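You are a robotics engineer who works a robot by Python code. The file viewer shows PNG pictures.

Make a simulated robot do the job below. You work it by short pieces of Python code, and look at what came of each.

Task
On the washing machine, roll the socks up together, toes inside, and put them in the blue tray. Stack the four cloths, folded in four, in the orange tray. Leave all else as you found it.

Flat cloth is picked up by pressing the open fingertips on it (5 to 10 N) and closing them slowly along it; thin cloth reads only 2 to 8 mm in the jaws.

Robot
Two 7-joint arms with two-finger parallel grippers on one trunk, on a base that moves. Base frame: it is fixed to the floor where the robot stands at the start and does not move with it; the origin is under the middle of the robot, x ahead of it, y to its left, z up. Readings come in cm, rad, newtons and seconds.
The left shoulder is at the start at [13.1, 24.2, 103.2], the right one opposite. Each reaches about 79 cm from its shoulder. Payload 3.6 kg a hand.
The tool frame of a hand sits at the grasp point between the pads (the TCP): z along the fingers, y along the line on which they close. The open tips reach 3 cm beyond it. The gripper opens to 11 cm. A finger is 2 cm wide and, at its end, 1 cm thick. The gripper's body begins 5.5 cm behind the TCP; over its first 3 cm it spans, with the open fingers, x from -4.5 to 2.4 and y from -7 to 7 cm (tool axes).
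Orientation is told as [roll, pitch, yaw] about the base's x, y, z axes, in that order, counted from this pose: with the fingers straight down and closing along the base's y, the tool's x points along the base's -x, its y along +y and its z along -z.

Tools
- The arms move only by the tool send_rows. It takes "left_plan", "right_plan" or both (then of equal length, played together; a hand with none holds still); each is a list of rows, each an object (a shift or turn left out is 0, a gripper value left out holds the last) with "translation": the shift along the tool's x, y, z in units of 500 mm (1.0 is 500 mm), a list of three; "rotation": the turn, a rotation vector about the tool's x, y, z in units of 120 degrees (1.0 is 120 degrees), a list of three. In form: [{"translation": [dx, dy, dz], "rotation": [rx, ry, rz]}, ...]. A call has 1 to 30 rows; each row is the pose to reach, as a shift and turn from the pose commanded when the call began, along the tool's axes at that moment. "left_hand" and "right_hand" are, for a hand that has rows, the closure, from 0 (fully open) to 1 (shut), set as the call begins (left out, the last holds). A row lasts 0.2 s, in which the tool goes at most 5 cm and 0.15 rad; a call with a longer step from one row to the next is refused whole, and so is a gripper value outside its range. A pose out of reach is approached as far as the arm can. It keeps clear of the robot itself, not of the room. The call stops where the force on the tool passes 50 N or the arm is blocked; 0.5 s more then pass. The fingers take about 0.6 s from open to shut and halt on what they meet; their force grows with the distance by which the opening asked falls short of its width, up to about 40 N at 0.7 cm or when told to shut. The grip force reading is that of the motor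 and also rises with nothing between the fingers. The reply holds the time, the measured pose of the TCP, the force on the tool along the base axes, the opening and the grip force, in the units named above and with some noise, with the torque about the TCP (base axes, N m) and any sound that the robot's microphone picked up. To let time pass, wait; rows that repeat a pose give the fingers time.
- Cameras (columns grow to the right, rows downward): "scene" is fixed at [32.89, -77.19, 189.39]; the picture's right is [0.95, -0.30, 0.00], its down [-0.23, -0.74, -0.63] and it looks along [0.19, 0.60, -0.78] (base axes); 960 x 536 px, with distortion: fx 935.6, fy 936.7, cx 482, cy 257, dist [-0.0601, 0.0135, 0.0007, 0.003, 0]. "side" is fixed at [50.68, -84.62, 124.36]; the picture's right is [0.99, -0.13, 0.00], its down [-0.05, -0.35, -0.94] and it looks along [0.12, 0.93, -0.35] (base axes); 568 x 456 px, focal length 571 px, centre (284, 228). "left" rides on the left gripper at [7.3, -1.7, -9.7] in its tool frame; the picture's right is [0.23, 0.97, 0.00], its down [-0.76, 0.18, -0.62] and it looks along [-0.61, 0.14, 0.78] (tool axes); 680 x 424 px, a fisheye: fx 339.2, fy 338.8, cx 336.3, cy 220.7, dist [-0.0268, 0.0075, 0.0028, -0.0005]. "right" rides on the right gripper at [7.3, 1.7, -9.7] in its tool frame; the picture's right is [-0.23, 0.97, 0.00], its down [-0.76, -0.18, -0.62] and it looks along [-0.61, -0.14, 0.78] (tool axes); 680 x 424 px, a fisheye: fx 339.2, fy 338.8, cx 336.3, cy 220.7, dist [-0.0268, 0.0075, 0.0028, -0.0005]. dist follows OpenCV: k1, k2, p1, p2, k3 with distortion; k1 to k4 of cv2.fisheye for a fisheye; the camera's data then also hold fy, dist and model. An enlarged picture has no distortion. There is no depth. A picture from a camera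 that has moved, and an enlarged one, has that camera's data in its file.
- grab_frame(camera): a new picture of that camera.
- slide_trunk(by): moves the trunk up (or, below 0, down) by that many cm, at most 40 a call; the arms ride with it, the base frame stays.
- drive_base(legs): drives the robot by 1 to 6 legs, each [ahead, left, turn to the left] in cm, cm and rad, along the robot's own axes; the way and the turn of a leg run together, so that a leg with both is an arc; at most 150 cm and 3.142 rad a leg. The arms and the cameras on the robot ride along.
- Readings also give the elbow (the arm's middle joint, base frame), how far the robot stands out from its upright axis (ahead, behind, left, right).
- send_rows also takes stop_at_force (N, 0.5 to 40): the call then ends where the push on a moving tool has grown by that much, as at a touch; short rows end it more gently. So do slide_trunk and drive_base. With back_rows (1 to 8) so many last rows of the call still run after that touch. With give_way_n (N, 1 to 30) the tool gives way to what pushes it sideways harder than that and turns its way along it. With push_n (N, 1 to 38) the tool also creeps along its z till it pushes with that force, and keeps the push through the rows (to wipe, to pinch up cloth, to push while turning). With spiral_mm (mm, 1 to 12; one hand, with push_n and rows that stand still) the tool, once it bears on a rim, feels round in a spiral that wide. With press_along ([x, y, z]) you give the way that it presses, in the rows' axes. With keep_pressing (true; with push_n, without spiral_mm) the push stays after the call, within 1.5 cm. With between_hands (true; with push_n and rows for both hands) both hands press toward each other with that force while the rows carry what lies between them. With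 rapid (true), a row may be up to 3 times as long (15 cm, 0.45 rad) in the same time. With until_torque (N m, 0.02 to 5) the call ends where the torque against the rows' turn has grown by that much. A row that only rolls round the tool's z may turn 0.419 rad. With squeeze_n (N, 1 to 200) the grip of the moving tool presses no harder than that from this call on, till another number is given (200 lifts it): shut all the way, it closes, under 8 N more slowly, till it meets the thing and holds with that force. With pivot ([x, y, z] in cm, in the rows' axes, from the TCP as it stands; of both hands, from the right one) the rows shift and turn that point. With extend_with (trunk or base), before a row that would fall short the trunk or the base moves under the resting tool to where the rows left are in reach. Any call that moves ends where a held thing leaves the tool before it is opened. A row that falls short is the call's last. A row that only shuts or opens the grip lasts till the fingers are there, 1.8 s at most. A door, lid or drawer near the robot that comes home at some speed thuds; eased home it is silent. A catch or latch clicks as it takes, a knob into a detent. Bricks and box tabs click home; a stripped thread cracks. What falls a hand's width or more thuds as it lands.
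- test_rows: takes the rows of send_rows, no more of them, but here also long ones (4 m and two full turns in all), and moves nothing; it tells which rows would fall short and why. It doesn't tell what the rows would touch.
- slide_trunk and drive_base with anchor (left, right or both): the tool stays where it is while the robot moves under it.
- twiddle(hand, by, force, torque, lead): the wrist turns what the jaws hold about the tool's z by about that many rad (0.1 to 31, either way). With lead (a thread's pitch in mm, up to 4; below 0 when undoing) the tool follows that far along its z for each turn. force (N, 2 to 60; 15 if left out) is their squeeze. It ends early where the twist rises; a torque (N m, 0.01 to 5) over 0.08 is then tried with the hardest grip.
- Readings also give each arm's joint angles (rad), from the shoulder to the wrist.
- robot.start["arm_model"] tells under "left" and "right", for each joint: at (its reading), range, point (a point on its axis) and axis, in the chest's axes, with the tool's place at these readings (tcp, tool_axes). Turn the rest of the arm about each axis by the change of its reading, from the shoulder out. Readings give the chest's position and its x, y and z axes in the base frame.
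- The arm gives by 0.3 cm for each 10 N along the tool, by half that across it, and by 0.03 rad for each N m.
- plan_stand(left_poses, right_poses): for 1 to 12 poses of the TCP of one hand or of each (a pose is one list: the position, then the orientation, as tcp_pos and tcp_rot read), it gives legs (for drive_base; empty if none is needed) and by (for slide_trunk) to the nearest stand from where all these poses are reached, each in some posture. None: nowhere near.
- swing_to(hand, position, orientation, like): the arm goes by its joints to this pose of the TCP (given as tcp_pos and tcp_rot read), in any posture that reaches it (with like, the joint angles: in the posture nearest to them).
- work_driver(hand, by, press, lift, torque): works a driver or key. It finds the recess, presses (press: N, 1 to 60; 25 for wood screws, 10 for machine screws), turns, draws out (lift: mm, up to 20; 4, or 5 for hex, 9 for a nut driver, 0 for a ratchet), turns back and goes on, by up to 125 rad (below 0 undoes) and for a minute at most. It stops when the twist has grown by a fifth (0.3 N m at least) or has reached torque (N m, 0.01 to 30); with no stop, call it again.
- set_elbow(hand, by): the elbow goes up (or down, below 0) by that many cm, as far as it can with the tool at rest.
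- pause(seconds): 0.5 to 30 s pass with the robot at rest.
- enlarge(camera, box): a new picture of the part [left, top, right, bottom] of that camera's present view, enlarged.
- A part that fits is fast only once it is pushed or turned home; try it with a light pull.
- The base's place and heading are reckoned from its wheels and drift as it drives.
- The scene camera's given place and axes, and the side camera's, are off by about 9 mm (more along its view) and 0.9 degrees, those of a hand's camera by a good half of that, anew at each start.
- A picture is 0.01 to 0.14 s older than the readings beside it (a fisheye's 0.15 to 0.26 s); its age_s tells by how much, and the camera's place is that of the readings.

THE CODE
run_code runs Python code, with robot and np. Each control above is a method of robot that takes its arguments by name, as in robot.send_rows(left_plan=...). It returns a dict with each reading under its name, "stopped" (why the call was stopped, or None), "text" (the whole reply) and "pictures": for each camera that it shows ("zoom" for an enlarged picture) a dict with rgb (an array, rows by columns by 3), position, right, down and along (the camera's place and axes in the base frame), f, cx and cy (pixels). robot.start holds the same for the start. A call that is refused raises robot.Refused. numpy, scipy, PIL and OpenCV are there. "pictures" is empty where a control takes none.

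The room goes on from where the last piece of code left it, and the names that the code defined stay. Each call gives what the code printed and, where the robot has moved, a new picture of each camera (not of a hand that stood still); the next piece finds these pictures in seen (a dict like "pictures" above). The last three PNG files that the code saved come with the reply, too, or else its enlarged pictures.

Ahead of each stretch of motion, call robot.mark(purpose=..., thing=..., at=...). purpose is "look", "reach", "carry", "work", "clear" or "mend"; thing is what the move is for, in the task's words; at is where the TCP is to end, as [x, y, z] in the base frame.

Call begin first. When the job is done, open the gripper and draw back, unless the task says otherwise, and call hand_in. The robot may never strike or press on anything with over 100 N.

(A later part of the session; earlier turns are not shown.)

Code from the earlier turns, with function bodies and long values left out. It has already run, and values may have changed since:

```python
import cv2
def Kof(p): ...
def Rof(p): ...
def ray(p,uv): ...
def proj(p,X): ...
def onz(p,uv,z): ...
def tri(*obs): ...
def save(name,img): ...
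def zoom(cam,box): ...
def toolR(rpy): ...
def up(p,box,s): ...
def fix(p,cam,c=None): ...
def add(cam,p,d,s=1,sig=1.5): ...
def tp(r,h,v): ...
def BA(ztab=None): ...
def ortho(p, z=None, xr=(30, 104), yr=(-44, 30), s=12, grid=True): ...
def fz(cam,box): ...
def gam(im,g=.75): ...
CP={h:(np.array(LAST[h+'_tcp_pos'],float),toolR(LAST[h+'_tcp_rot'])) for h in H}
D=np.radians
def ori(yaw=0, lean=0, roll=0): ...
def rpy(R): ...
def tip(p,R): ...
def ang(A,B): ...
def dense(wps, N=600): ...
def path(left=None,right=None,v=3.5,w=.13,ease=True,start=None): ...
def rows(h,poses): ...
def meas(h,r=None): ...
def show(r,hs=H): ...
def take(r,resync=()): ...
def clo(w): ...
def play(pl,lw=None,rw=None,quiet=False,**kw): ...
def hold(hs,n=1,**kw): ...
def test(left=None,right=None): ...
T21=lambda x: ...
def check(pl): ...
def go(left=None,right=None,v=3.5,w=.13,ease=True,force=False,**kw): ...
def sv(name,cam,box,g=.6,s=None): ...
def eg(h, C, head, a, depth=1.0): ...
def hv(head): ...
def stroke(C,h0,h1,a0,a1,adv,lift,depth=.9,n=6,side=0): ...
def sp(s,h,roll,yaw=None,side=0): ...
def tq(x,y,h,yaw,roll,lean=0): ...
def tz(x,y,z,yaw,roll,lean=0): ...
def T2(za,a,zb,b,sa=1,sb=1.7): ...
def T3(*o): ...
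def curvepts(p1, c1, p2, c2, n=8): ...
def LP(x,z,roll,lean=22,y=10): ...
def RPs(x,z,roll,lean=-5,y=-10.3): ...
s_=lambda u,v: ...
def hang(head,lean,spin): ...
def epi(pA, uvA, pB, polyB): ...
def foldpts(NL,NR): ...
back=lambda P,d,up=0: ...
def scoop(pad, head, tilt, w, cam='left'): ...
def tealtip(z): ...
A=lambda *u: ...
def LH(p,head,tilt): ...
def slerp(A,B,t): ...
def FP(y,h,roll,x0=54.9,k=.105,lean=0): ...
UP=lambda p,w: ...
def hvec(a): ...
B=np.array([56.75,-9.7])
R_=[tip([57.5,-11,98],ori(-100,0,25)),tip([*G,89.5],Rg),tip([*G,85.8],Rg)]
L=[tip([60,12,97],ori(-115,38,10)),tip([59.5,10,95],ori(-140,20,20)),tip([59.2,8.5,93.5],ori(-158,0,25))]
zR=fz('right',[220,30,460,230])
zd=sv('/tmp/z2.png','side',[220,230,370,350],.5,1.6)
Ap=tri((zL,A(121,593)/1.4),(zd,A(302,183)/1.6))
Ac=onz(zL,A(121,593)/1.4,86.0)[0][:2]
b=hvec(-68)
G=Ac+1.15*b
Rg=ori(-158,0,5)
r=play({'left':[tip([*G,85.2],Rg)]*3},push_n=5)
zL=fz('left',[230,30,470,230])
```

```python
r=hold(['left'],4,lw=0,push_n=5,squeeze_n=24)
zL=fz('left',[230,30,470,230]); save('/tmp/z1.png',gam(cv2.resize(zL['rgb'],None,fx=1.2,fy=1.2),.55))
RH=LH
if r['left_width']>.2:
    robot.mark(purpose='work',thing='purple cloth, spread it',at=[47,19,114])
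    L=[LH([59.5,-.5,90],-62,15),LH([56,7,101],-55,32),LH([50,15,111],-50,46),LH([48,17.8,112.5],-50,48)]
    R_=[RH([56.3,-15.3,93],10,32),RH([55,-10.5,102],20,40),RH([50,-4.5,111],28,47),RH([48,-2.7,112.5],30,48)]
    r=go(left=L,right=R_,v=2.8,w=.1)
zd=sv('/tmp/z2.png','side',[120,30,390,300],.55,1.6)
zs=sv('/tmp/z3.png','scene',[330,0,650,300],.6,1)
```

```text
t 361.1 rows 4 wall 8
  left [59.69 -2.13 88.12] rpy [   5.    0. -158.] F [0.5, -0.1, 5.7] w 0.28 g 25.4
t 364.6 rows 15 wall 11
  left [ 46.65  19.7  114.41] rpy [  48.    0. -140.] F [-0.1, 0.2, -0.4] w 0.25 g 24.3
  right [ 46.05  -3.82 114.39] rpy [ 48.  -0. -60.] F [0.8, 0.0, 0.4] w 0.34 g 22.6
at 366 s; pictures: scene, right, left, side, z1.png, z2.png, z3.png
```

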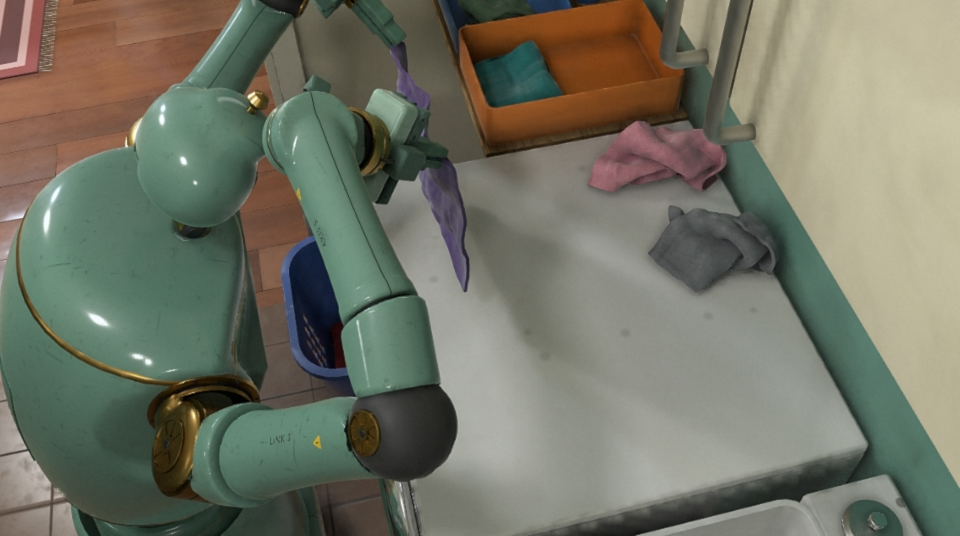

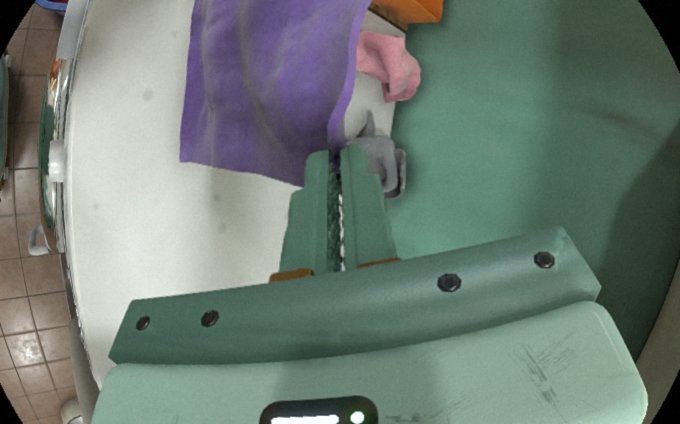

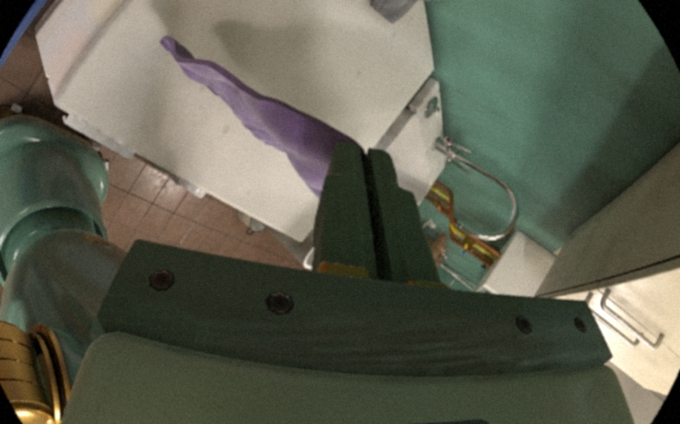

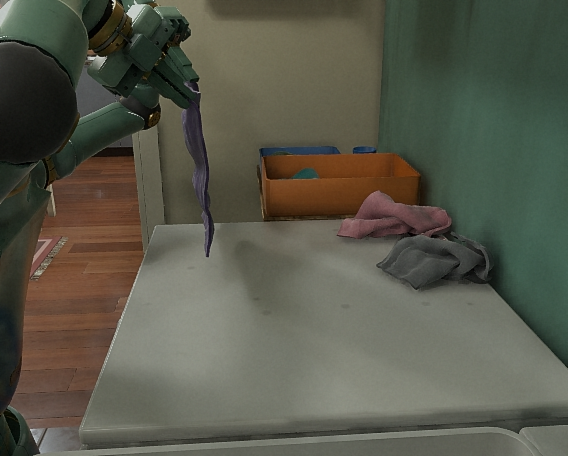

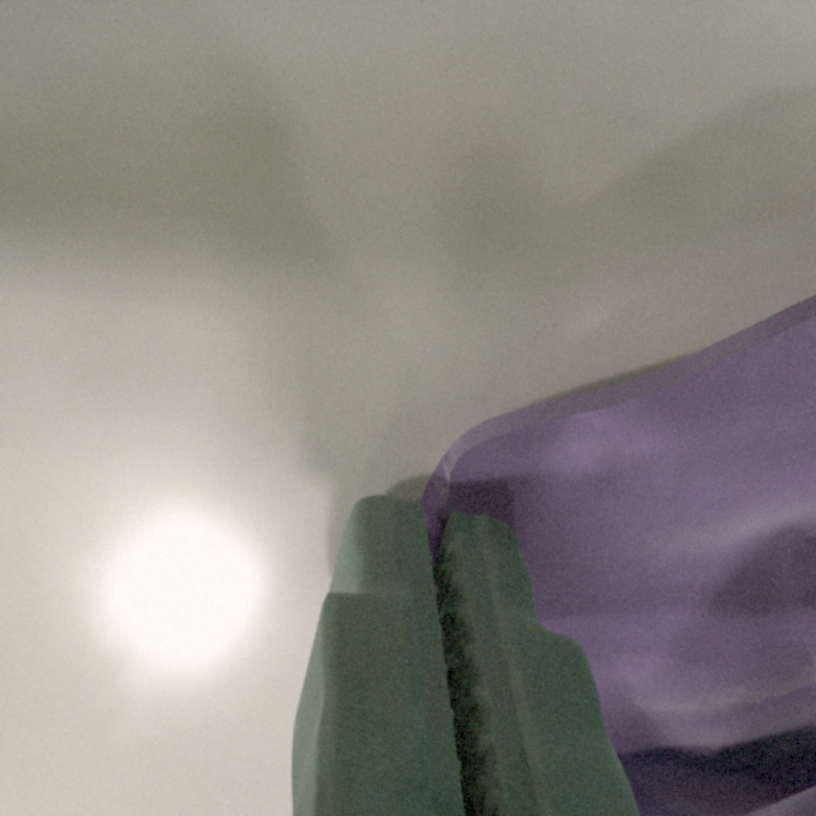

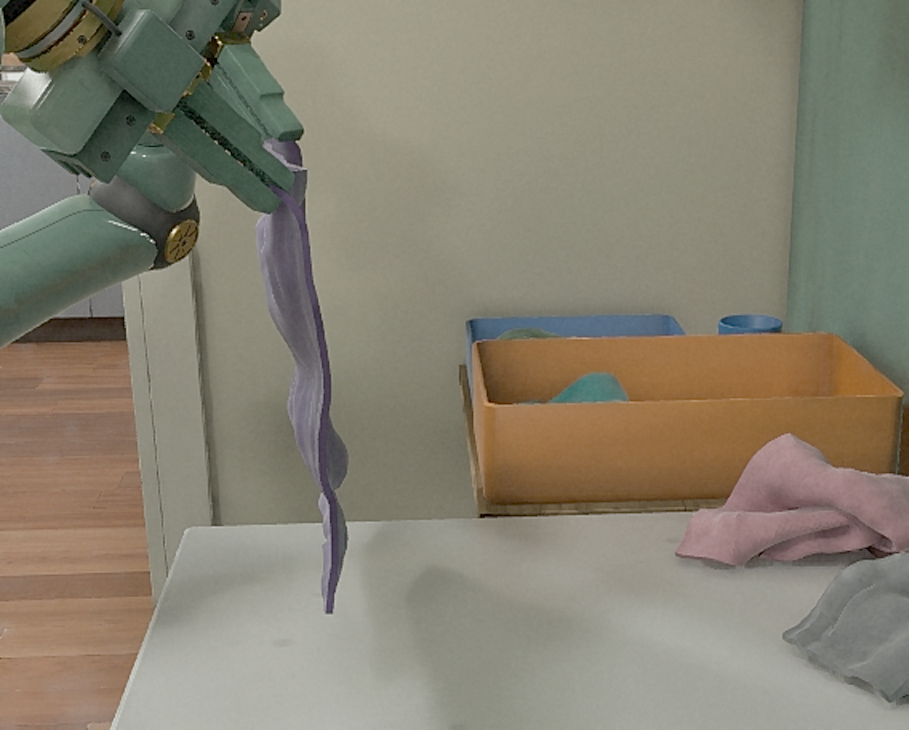

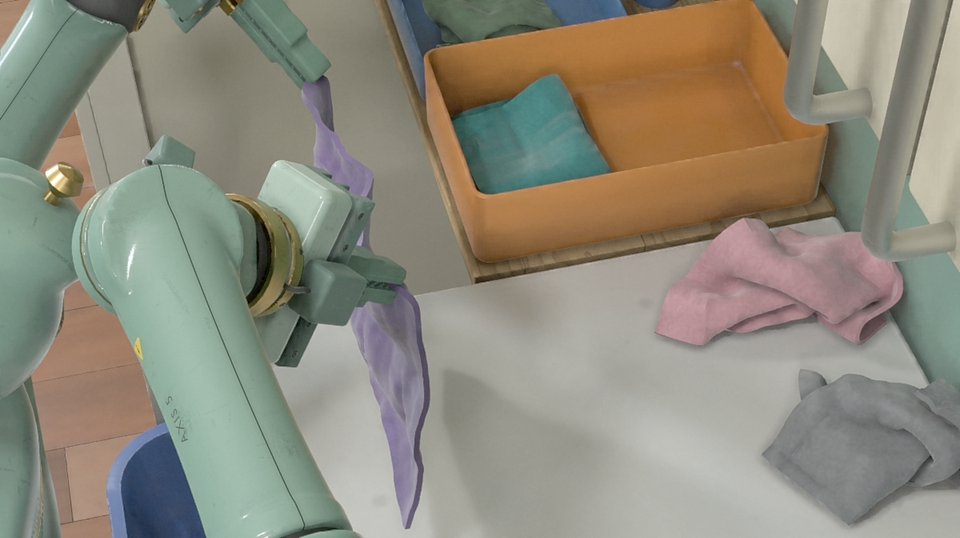

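```python
print(tri((zd,A(330,612)/1.6),(zs,(408,528))))
robot.mark(purpose='work',thing='purple cloth, lay it out for the first fold',at=[63.5,21,95.5])
L=[LH([48.3,19.2,111.5],-52,47),LH([51,19.8,107],-58,44),LH([55.5,19.8,101.3],-66,40),LH([60.3,19.8,96.3],-76,35),LH([64,19.8,93],-82,31)]
R_=[RH([48.3,-2.6,111.5],30,47),RH([51,-2.3,107],33,42),RH([55.5,-2.3,101.3],40,35),RH([60.3,-2.3,96.3],48,28),RH([64,-2.3,93],55,24)]
r=go(left=L,right=R_,v=2.5,w=.1)
zd=sv('/tmp/z1.png','side',[150,130,380,310],.55,1.8)
zs=sv('/tmp/z2.png','scene',[370,100,660,330],.6,1)
save('/tmp/z3.png',gam(ortho(zs,85.2,(40,72),(-12,28),22),.7))
```

```text
(array([48.25, -4.95, 88.83]), array([1.14, 1.14]))
t 368.9 rows 12 wall 8
  left [63.87 21.22 95.27] rpy [  31.   -0. -172.] F [-0.2, -4.8, -0.1] w 0.25 g 24.3
  right [63.26 -3.14 95.58] rpy [ 24.  -0. -35.] F [0.6, 5.0, 0.6] w 0.34 g 20.9
at 369 s; pictures: scene, right, left, side, z1.png, z2.png, z3.png
```

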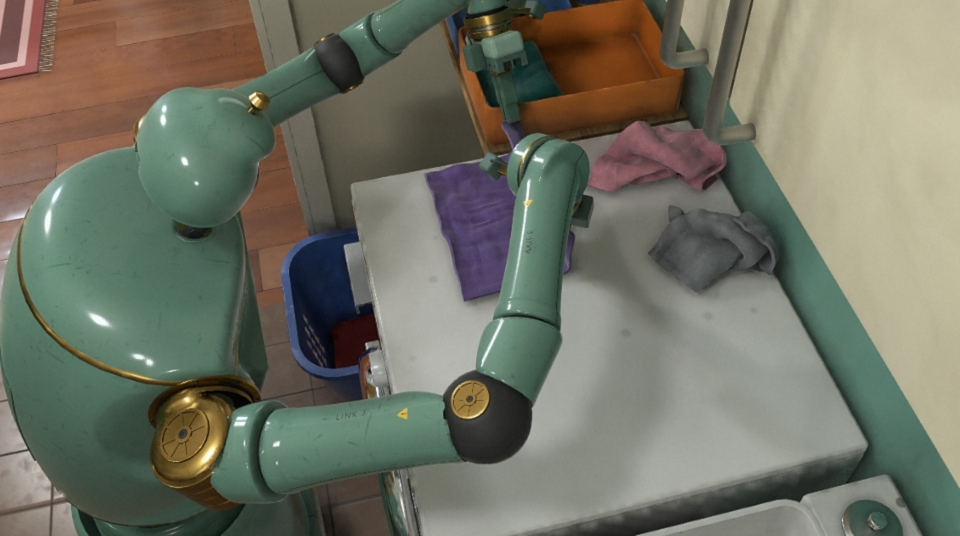

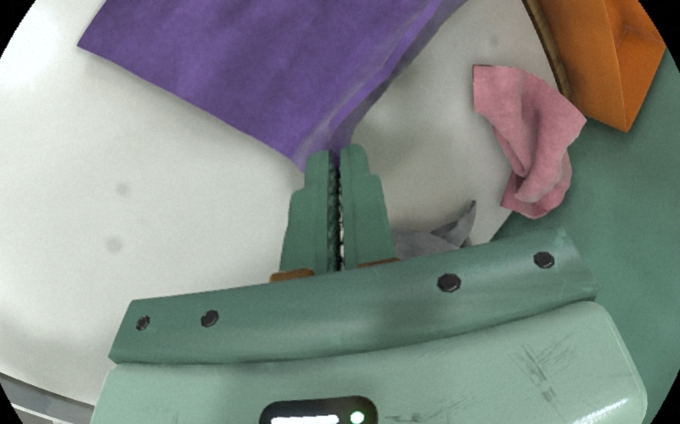

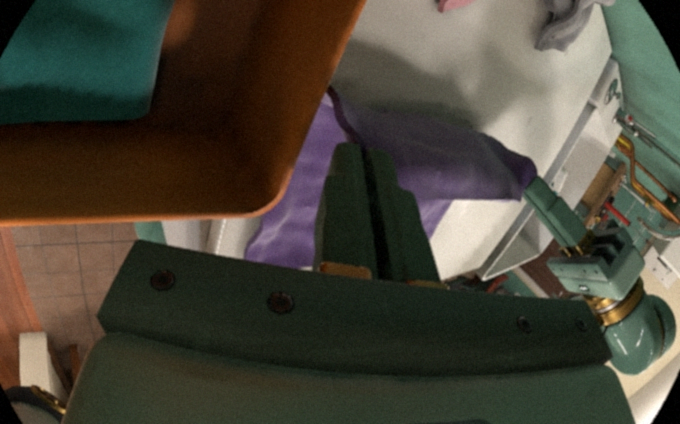

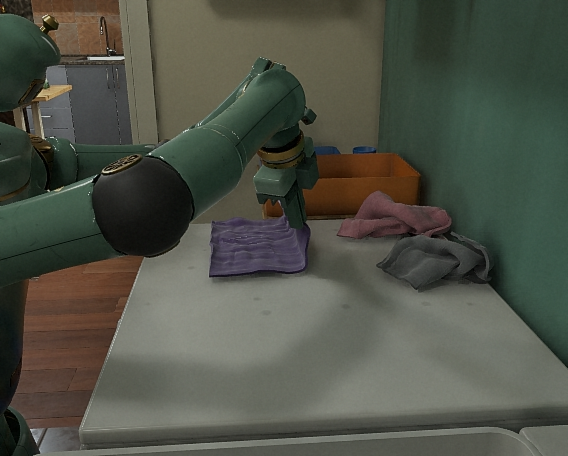

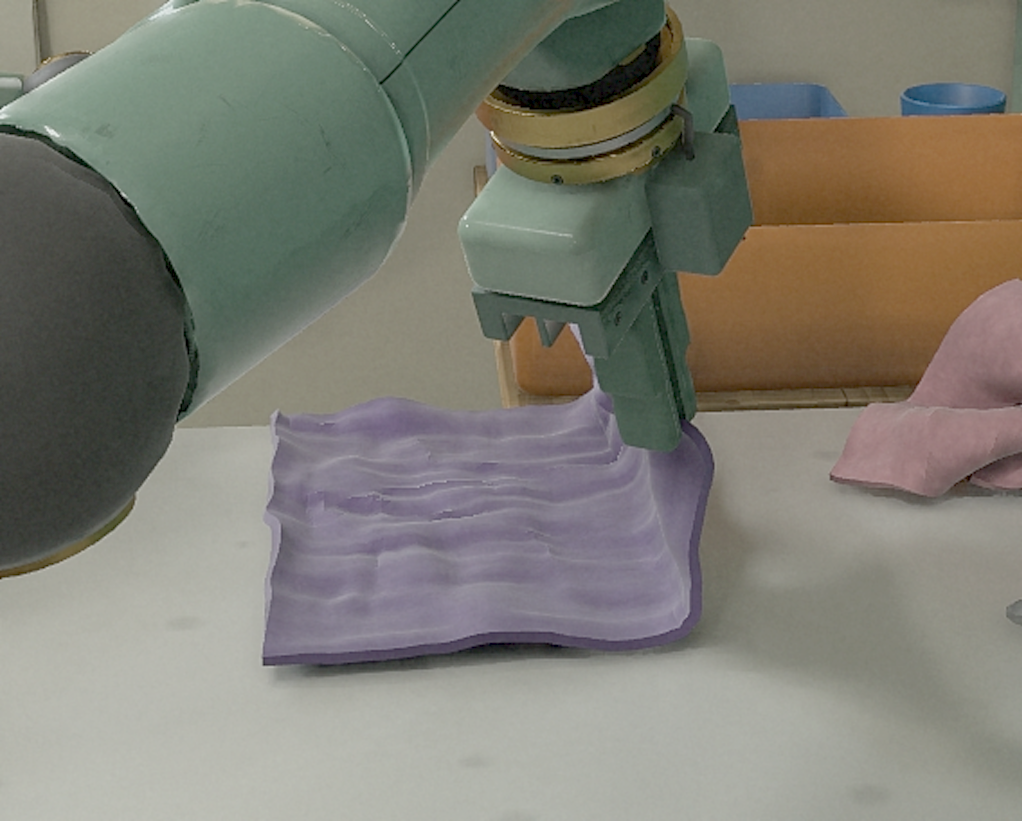

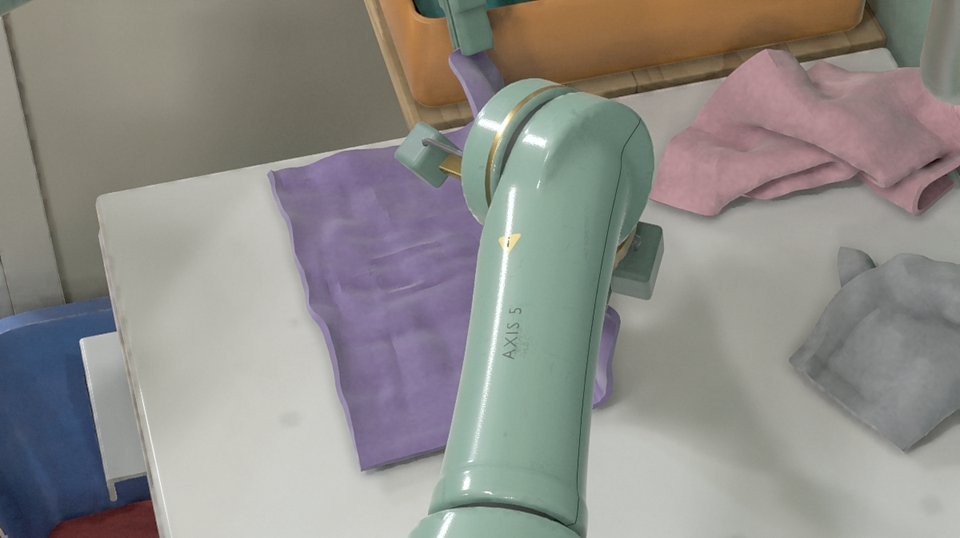

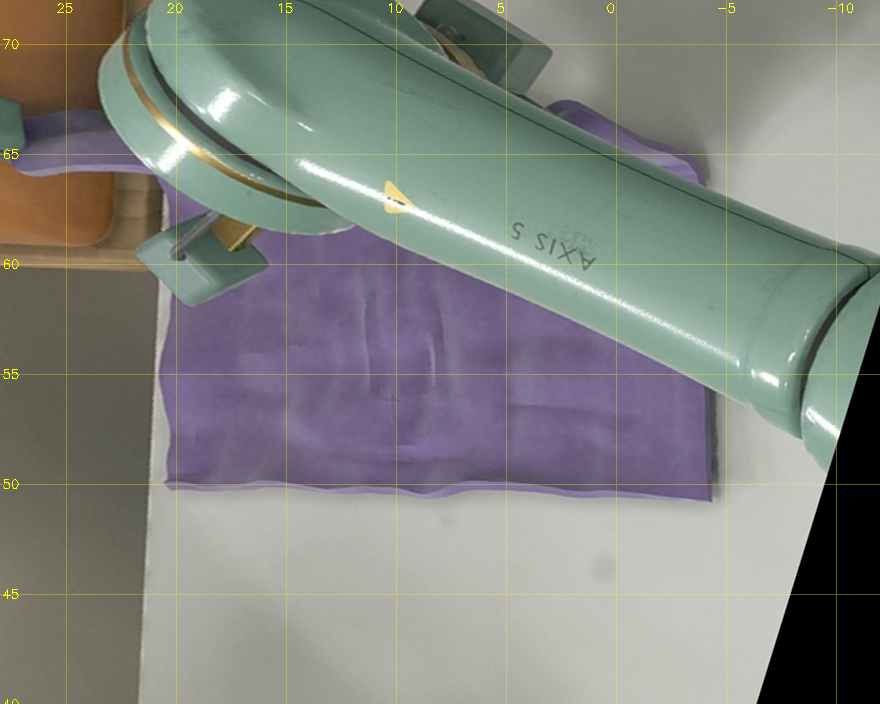

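```python
print(CP)
p=robot.grab_frame(camera='scene')
print(p.keys())
sv('/tmp/a.png','scene',None,1.0,1) if False else None
```

```text
{'left': (array([63.78, 21.33, 95.57]), array([[ 0.99,  0.12,  0.07],
       [ 0.14, -0.85, -0.51],
       [ 0.  ,  0.52, -0.86]])), 'right': (array([63.3 , -3.3 , 95.74]), array([[-0.82,  0.52,  0.23],
       [ 0.57,  0.75,  0.33],
       [-0.  ,  0.41, -0.91]]))}
dict_keys(['stopped', 'text', 'taken', 'pictures'])
at 369 s; pictures: none, as the robot has not moved
```

```python
p=fix(robot.grab_frame(camera='scene')['pictures']['scene'],'scene')
save('/tmp/a.png',gam(p['rgb'],.7))
save('/tmp/b.png',gam(ortho(p),.6))
q=robot.grab_frame(camera='side')['pictures']['side']
save('/tmp/c.png',gam(cv2.resize(q['rgb'],None,fx=1.6,fy=1.6,interpolation=cv2.INTER_CUBIC),.7))
```

```text
at 369 s; pictures: a.png, b.png, c.png
```

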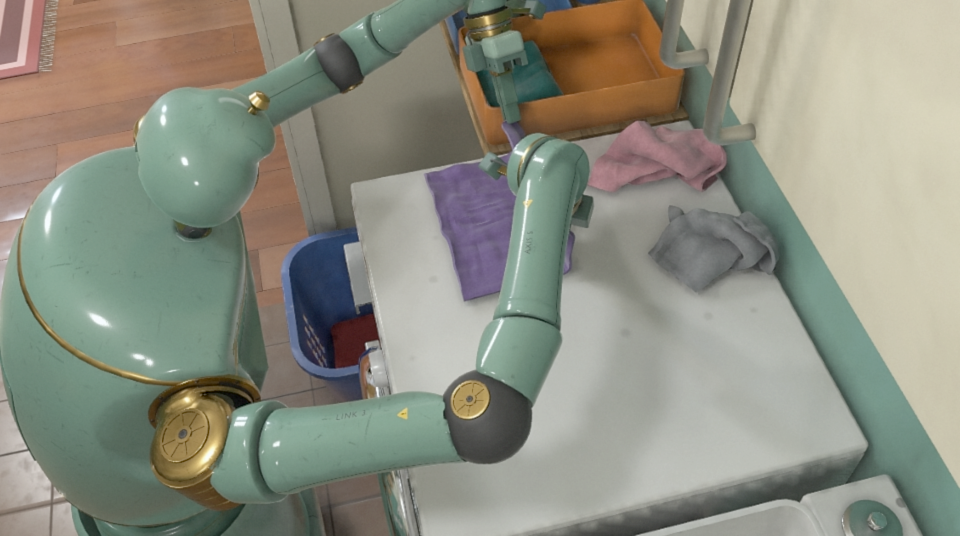

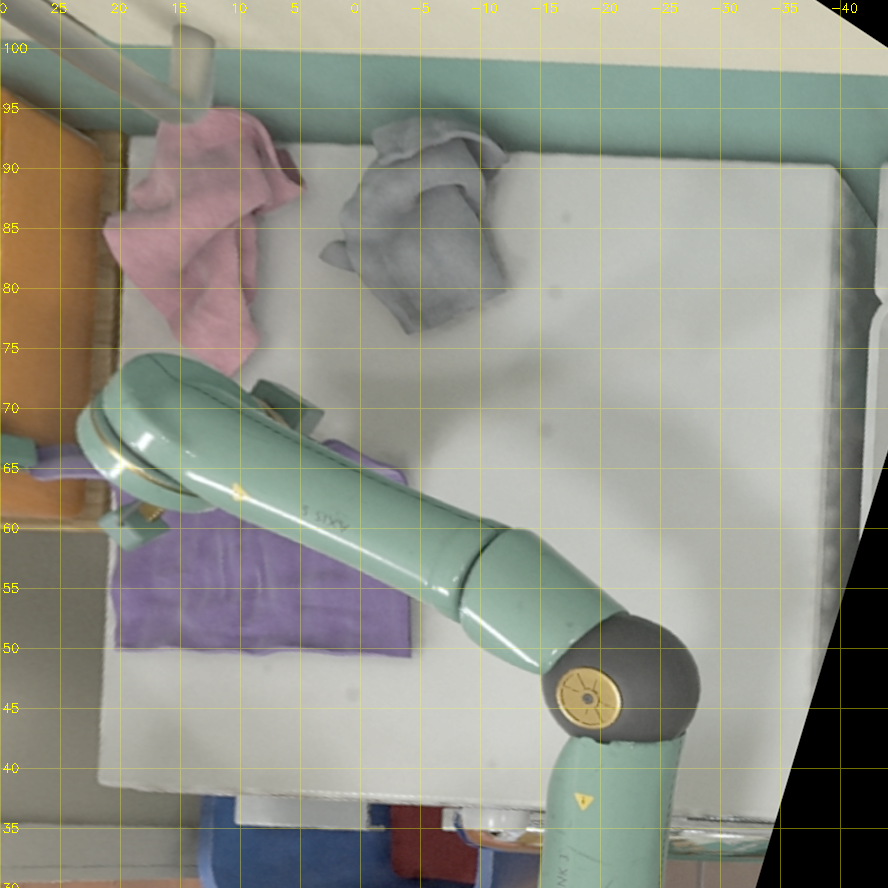

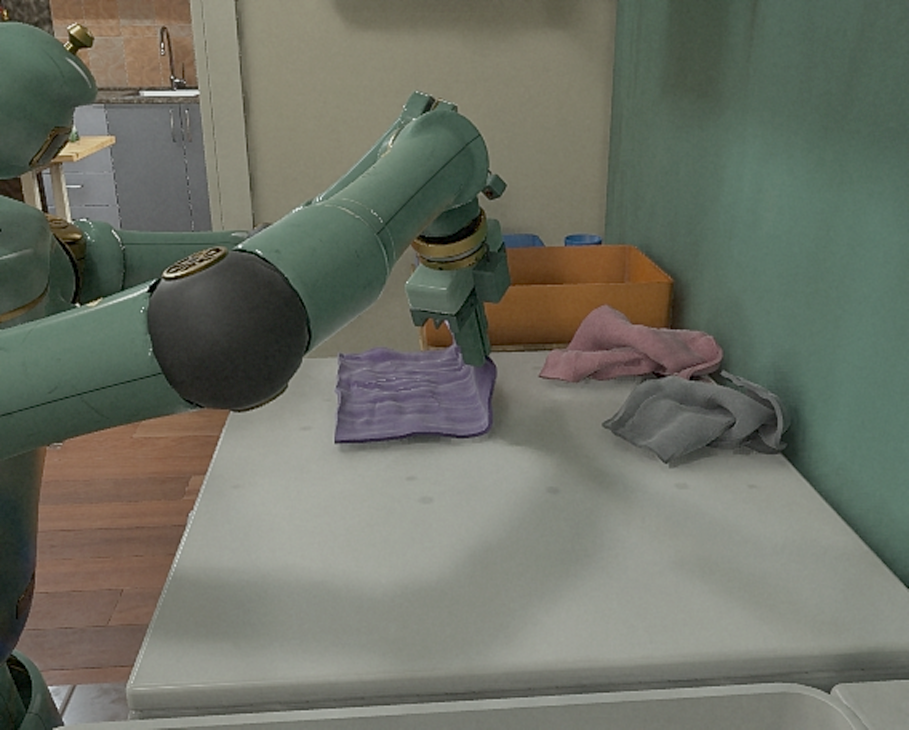

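```python
NL=(49.8,20.2);NR=(49.3,-4.3)
fl,fr,a=foldpts(NL,NR)
L=[LH(fl(10.5,1.1,9.4),-72,37),LH(fl(5.3,1.2,6.8),-60,44),LH(fl(1.1,1.2,2.1),-50,50)]
R=[RH(fr(10.8,1.9,9.4),50,31),RH(fr(5.7,1.9,6.8),45,38),RH(fr(1.5,1.8,2.1),42,45)]
print(check(path(L,R,v=2.2)))
robot.mark(purpose='work',thing='purple cloth',at=L[-1][0].round(1).tolist())
r=go(left=L,right=R,v=2.2)
p=fix(robot.grab_frame(camera='scene')['pictures']['scene'],'scene')
save('/tmp/b.png',gam(ortho(p,xr=(38,72),yr=(-14,28),s=22),.6))
a_=sv('/tmp/c.png','side',[170,170,370,330],.6)
```

```text
None
t 371.5 rows 10 wall 10
  left [49.46 20.84 88.85] rpy [  50.   -0. -140.] F [-0.2, 0.6, -0.1] w 0.25 g 24.3
  right [49.19 -3.92 89.1 ] rpy [ 45.   0. -48.] F [0.5, -0.1, 0.8] w 0.31 g 21.5
at 371 s; pictures: scene, right, left, side, b.png, c.png
```

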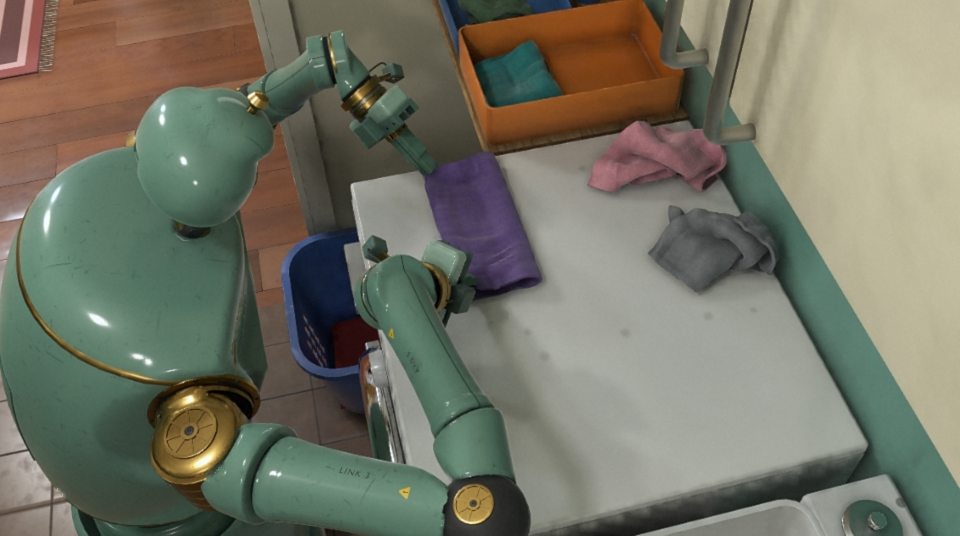

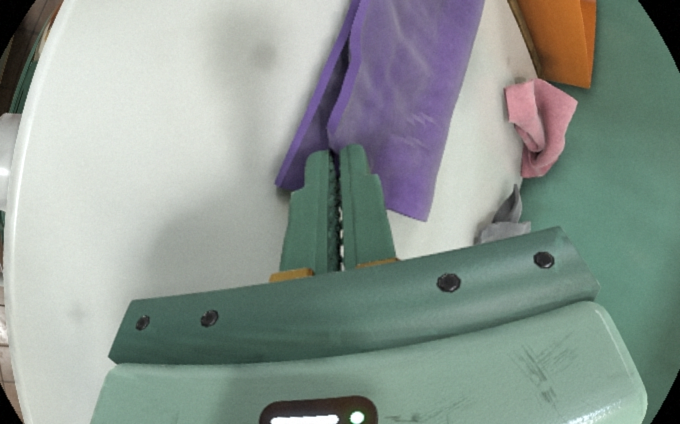

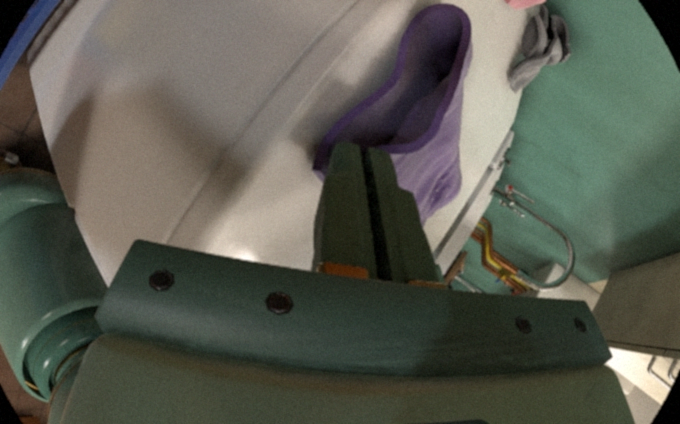

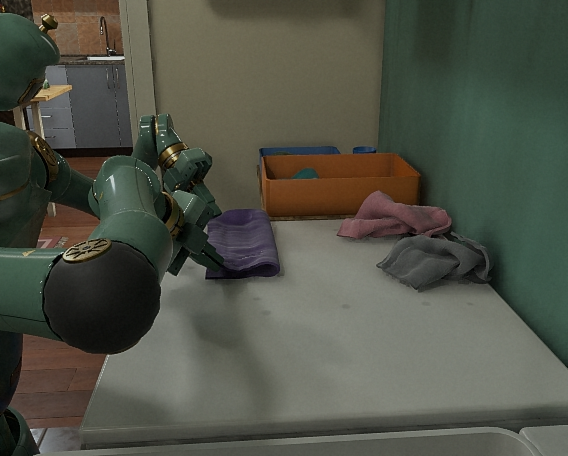

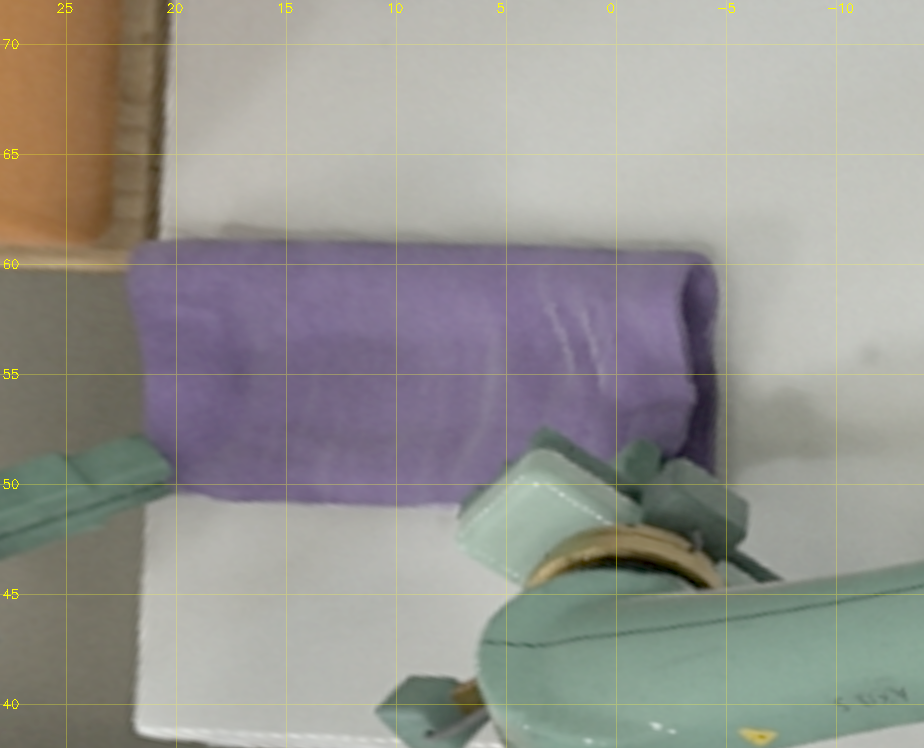

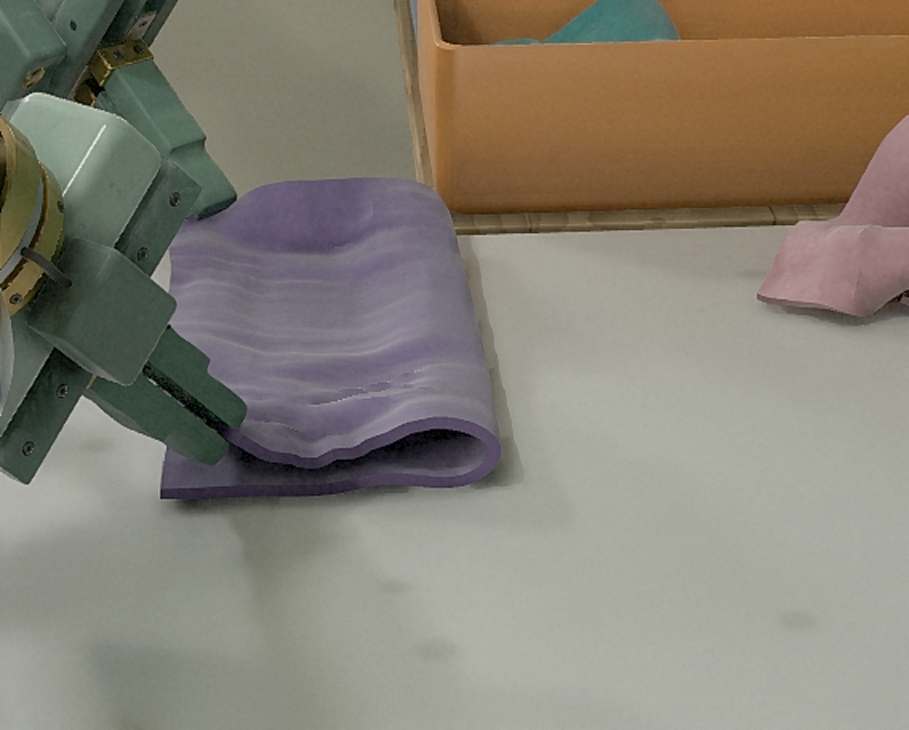

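```python
PL,PR=CP['left'],CP['right']
robot.mark(purpose='clear',thing='purple cloth',at=back(PL,4.5,.4)[0].round(1).tolist())
r=play({'left':[back(PL,0.0,.35),back(PL,.5,.6)],'right':[back(PR,0,.35),back(PR,.5,.6)]},lw=2.6,rw=2.6,squeeze_n=200)
r=go(left=[back(PL,4.5,.6)],right=[back(PR,5,.6)],v=2.5,lw=4.4,rw=4.4)
p=fix(robot.grab_frame(camera='scene')['pictures']['scene'],'scene')
save('/tmp/b.png',gam(ortho(p,xr=(38,72),yr=(-14,28),s=22),.6))
a_=sv('/tmp/c.png','side',[170,170,370,330],.6)
```

```text
t 372.2 rows 2 wall 2
  left [49.21 21.12 89.73] rpy [  50.   -0. -140.] F [-0.3, 0.2, -0.4] w 2.64 g 0.0
  right [48.94 -4.21 90.02] rpy [ 45.   0. -48.] F [0.7, -0.2, 0.5] w 2.64 g 0.1
t 373.2 rows 3 wall 2
  left [47.22 23.45 92.31] rpy [  50.   -0. -140.] F [-0.1, 0.4, -0.3] w 4.43 g 0.1
  right [46.56 -6.33 93.18] rpy [ 45.  -0. -48.] F [0.7, -0.2, 0.6] w 4.43 g 0.1
at 373 s; pictures: scene, right, left, side, b.png, c.png
```

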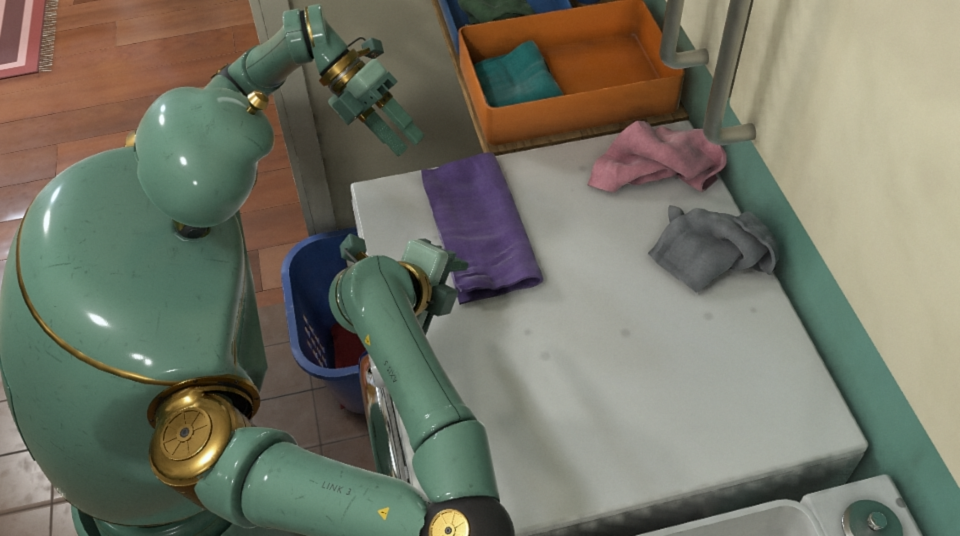

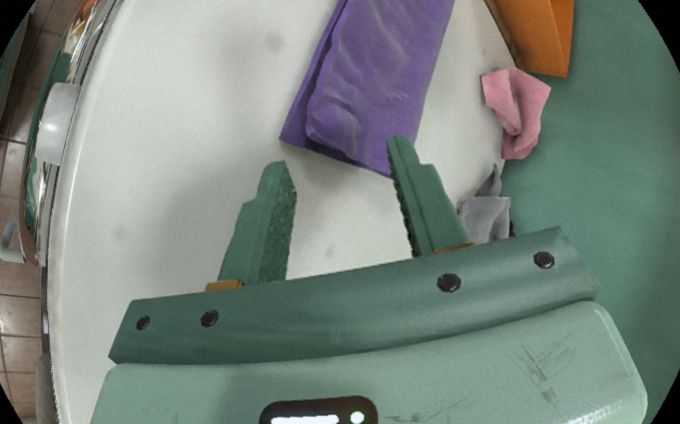

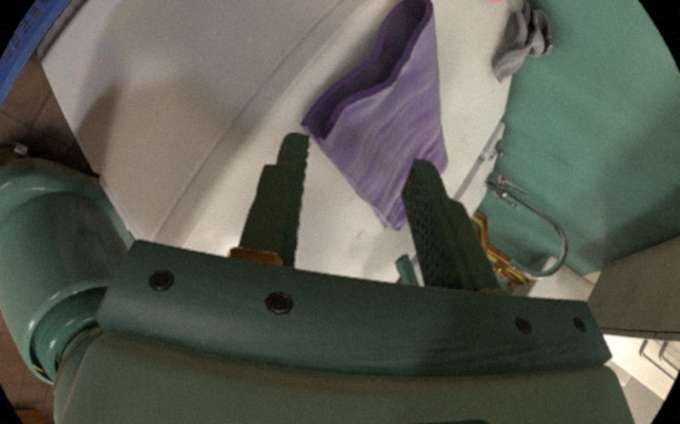

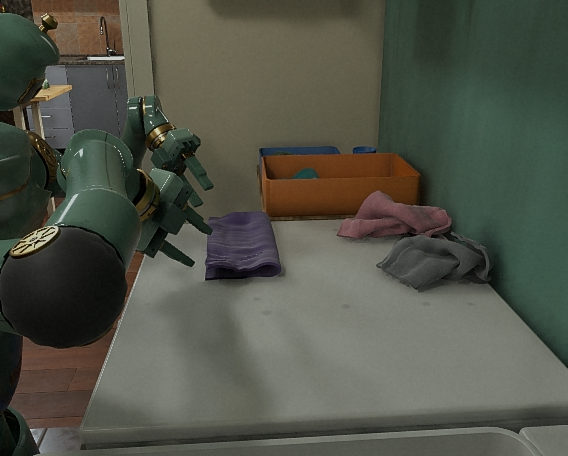

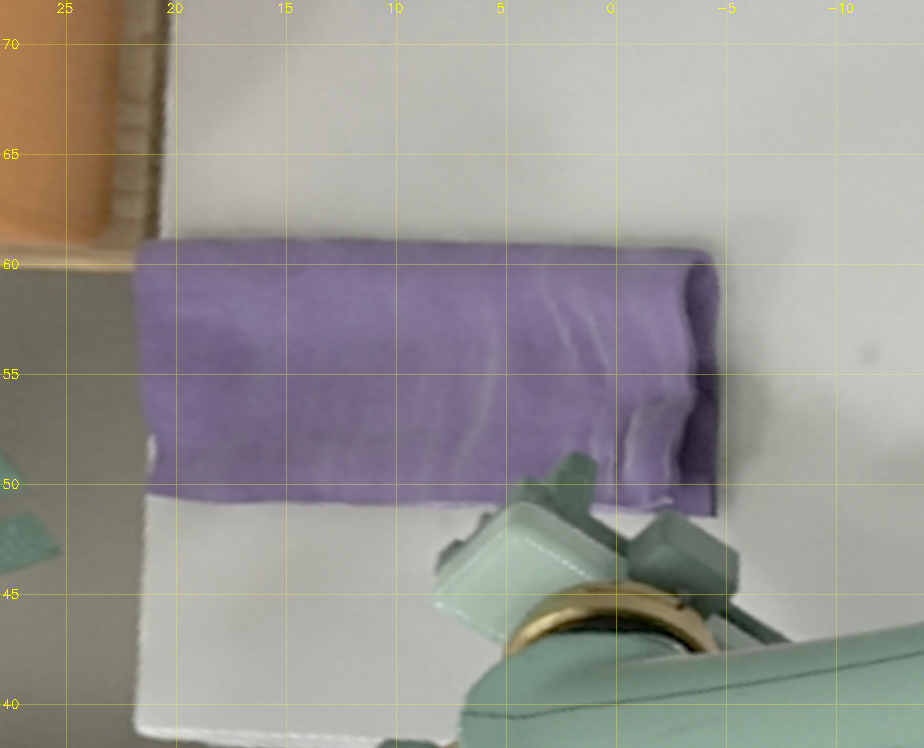

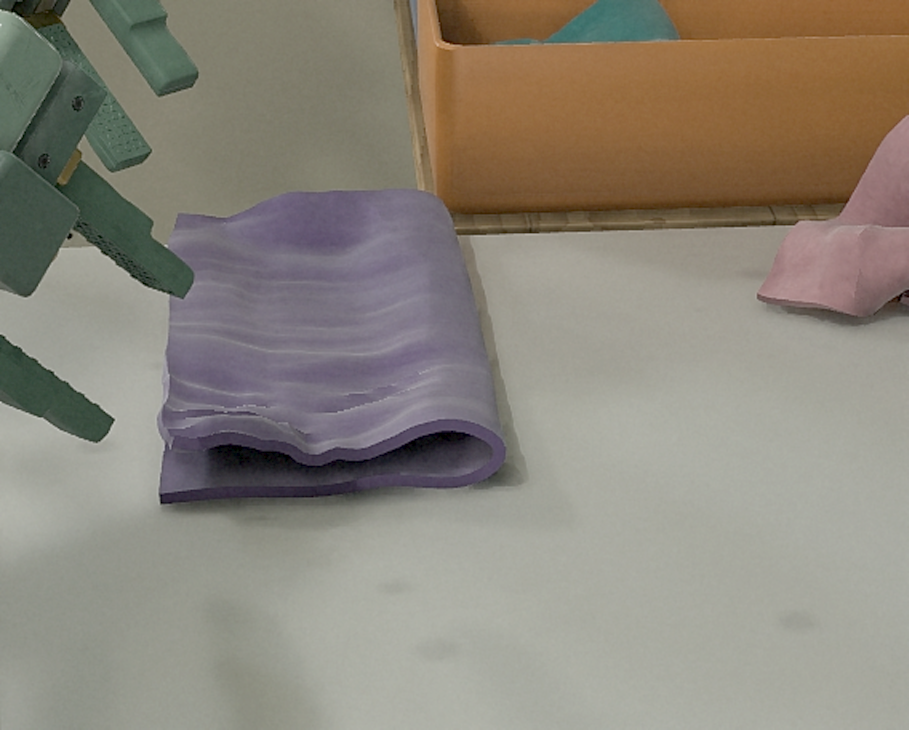

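```python
a1=sv('/tmp/a.png','side',[195,245,255,290],.5)
a2=sv('/tmp/b.png','right',[260,60,400,190],.6,1.5)
a3=sv('/tmp/c.png','scene',[435,265,515,315],.6)
```

```text
at 373 s; pictures: a.png, b.png, c.png
```

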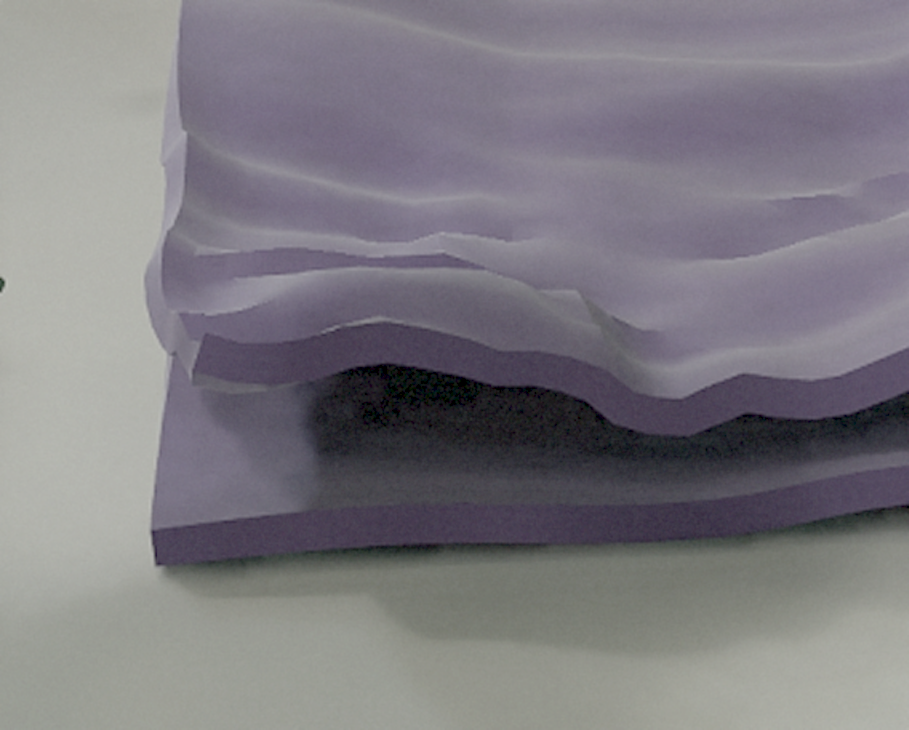

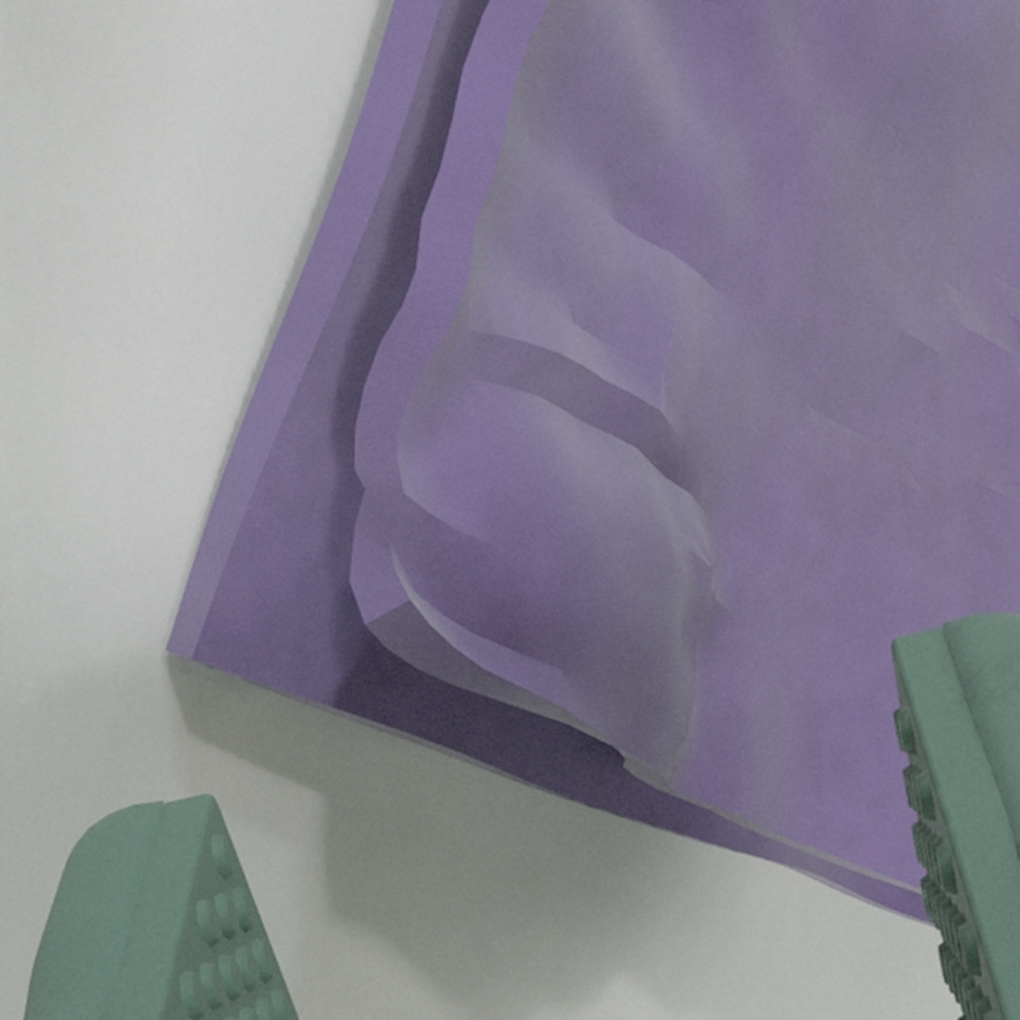

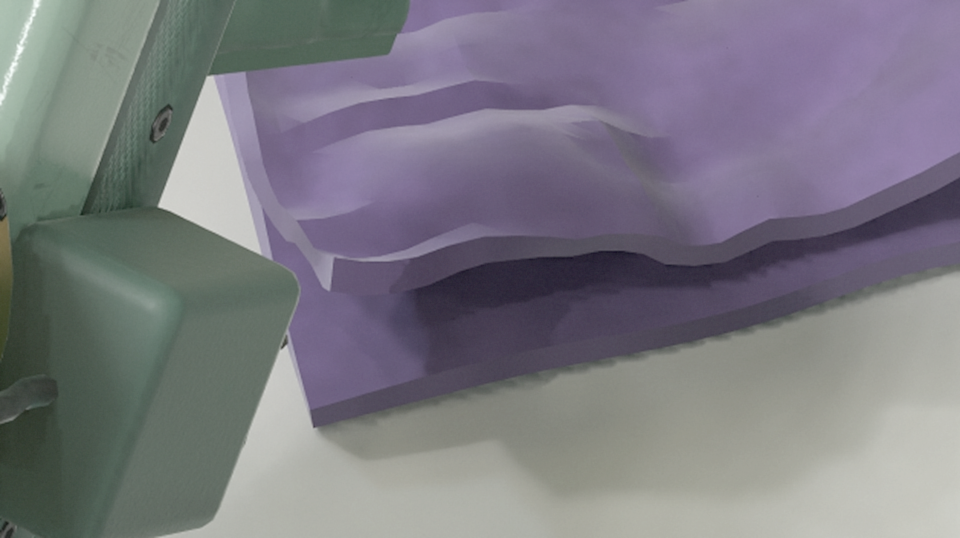

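```python
g1=sv('/tmp/a.png','scene',[635,190,795,300],.55)
g2=sv('/tmp/b.png','side',[368,205,508,305],.5)
g3=sv('/tmp/c.png','scene',[580,110,740,205],.6)
```

```text
at 373 s; pictures: a.png, b.png, c.png
```

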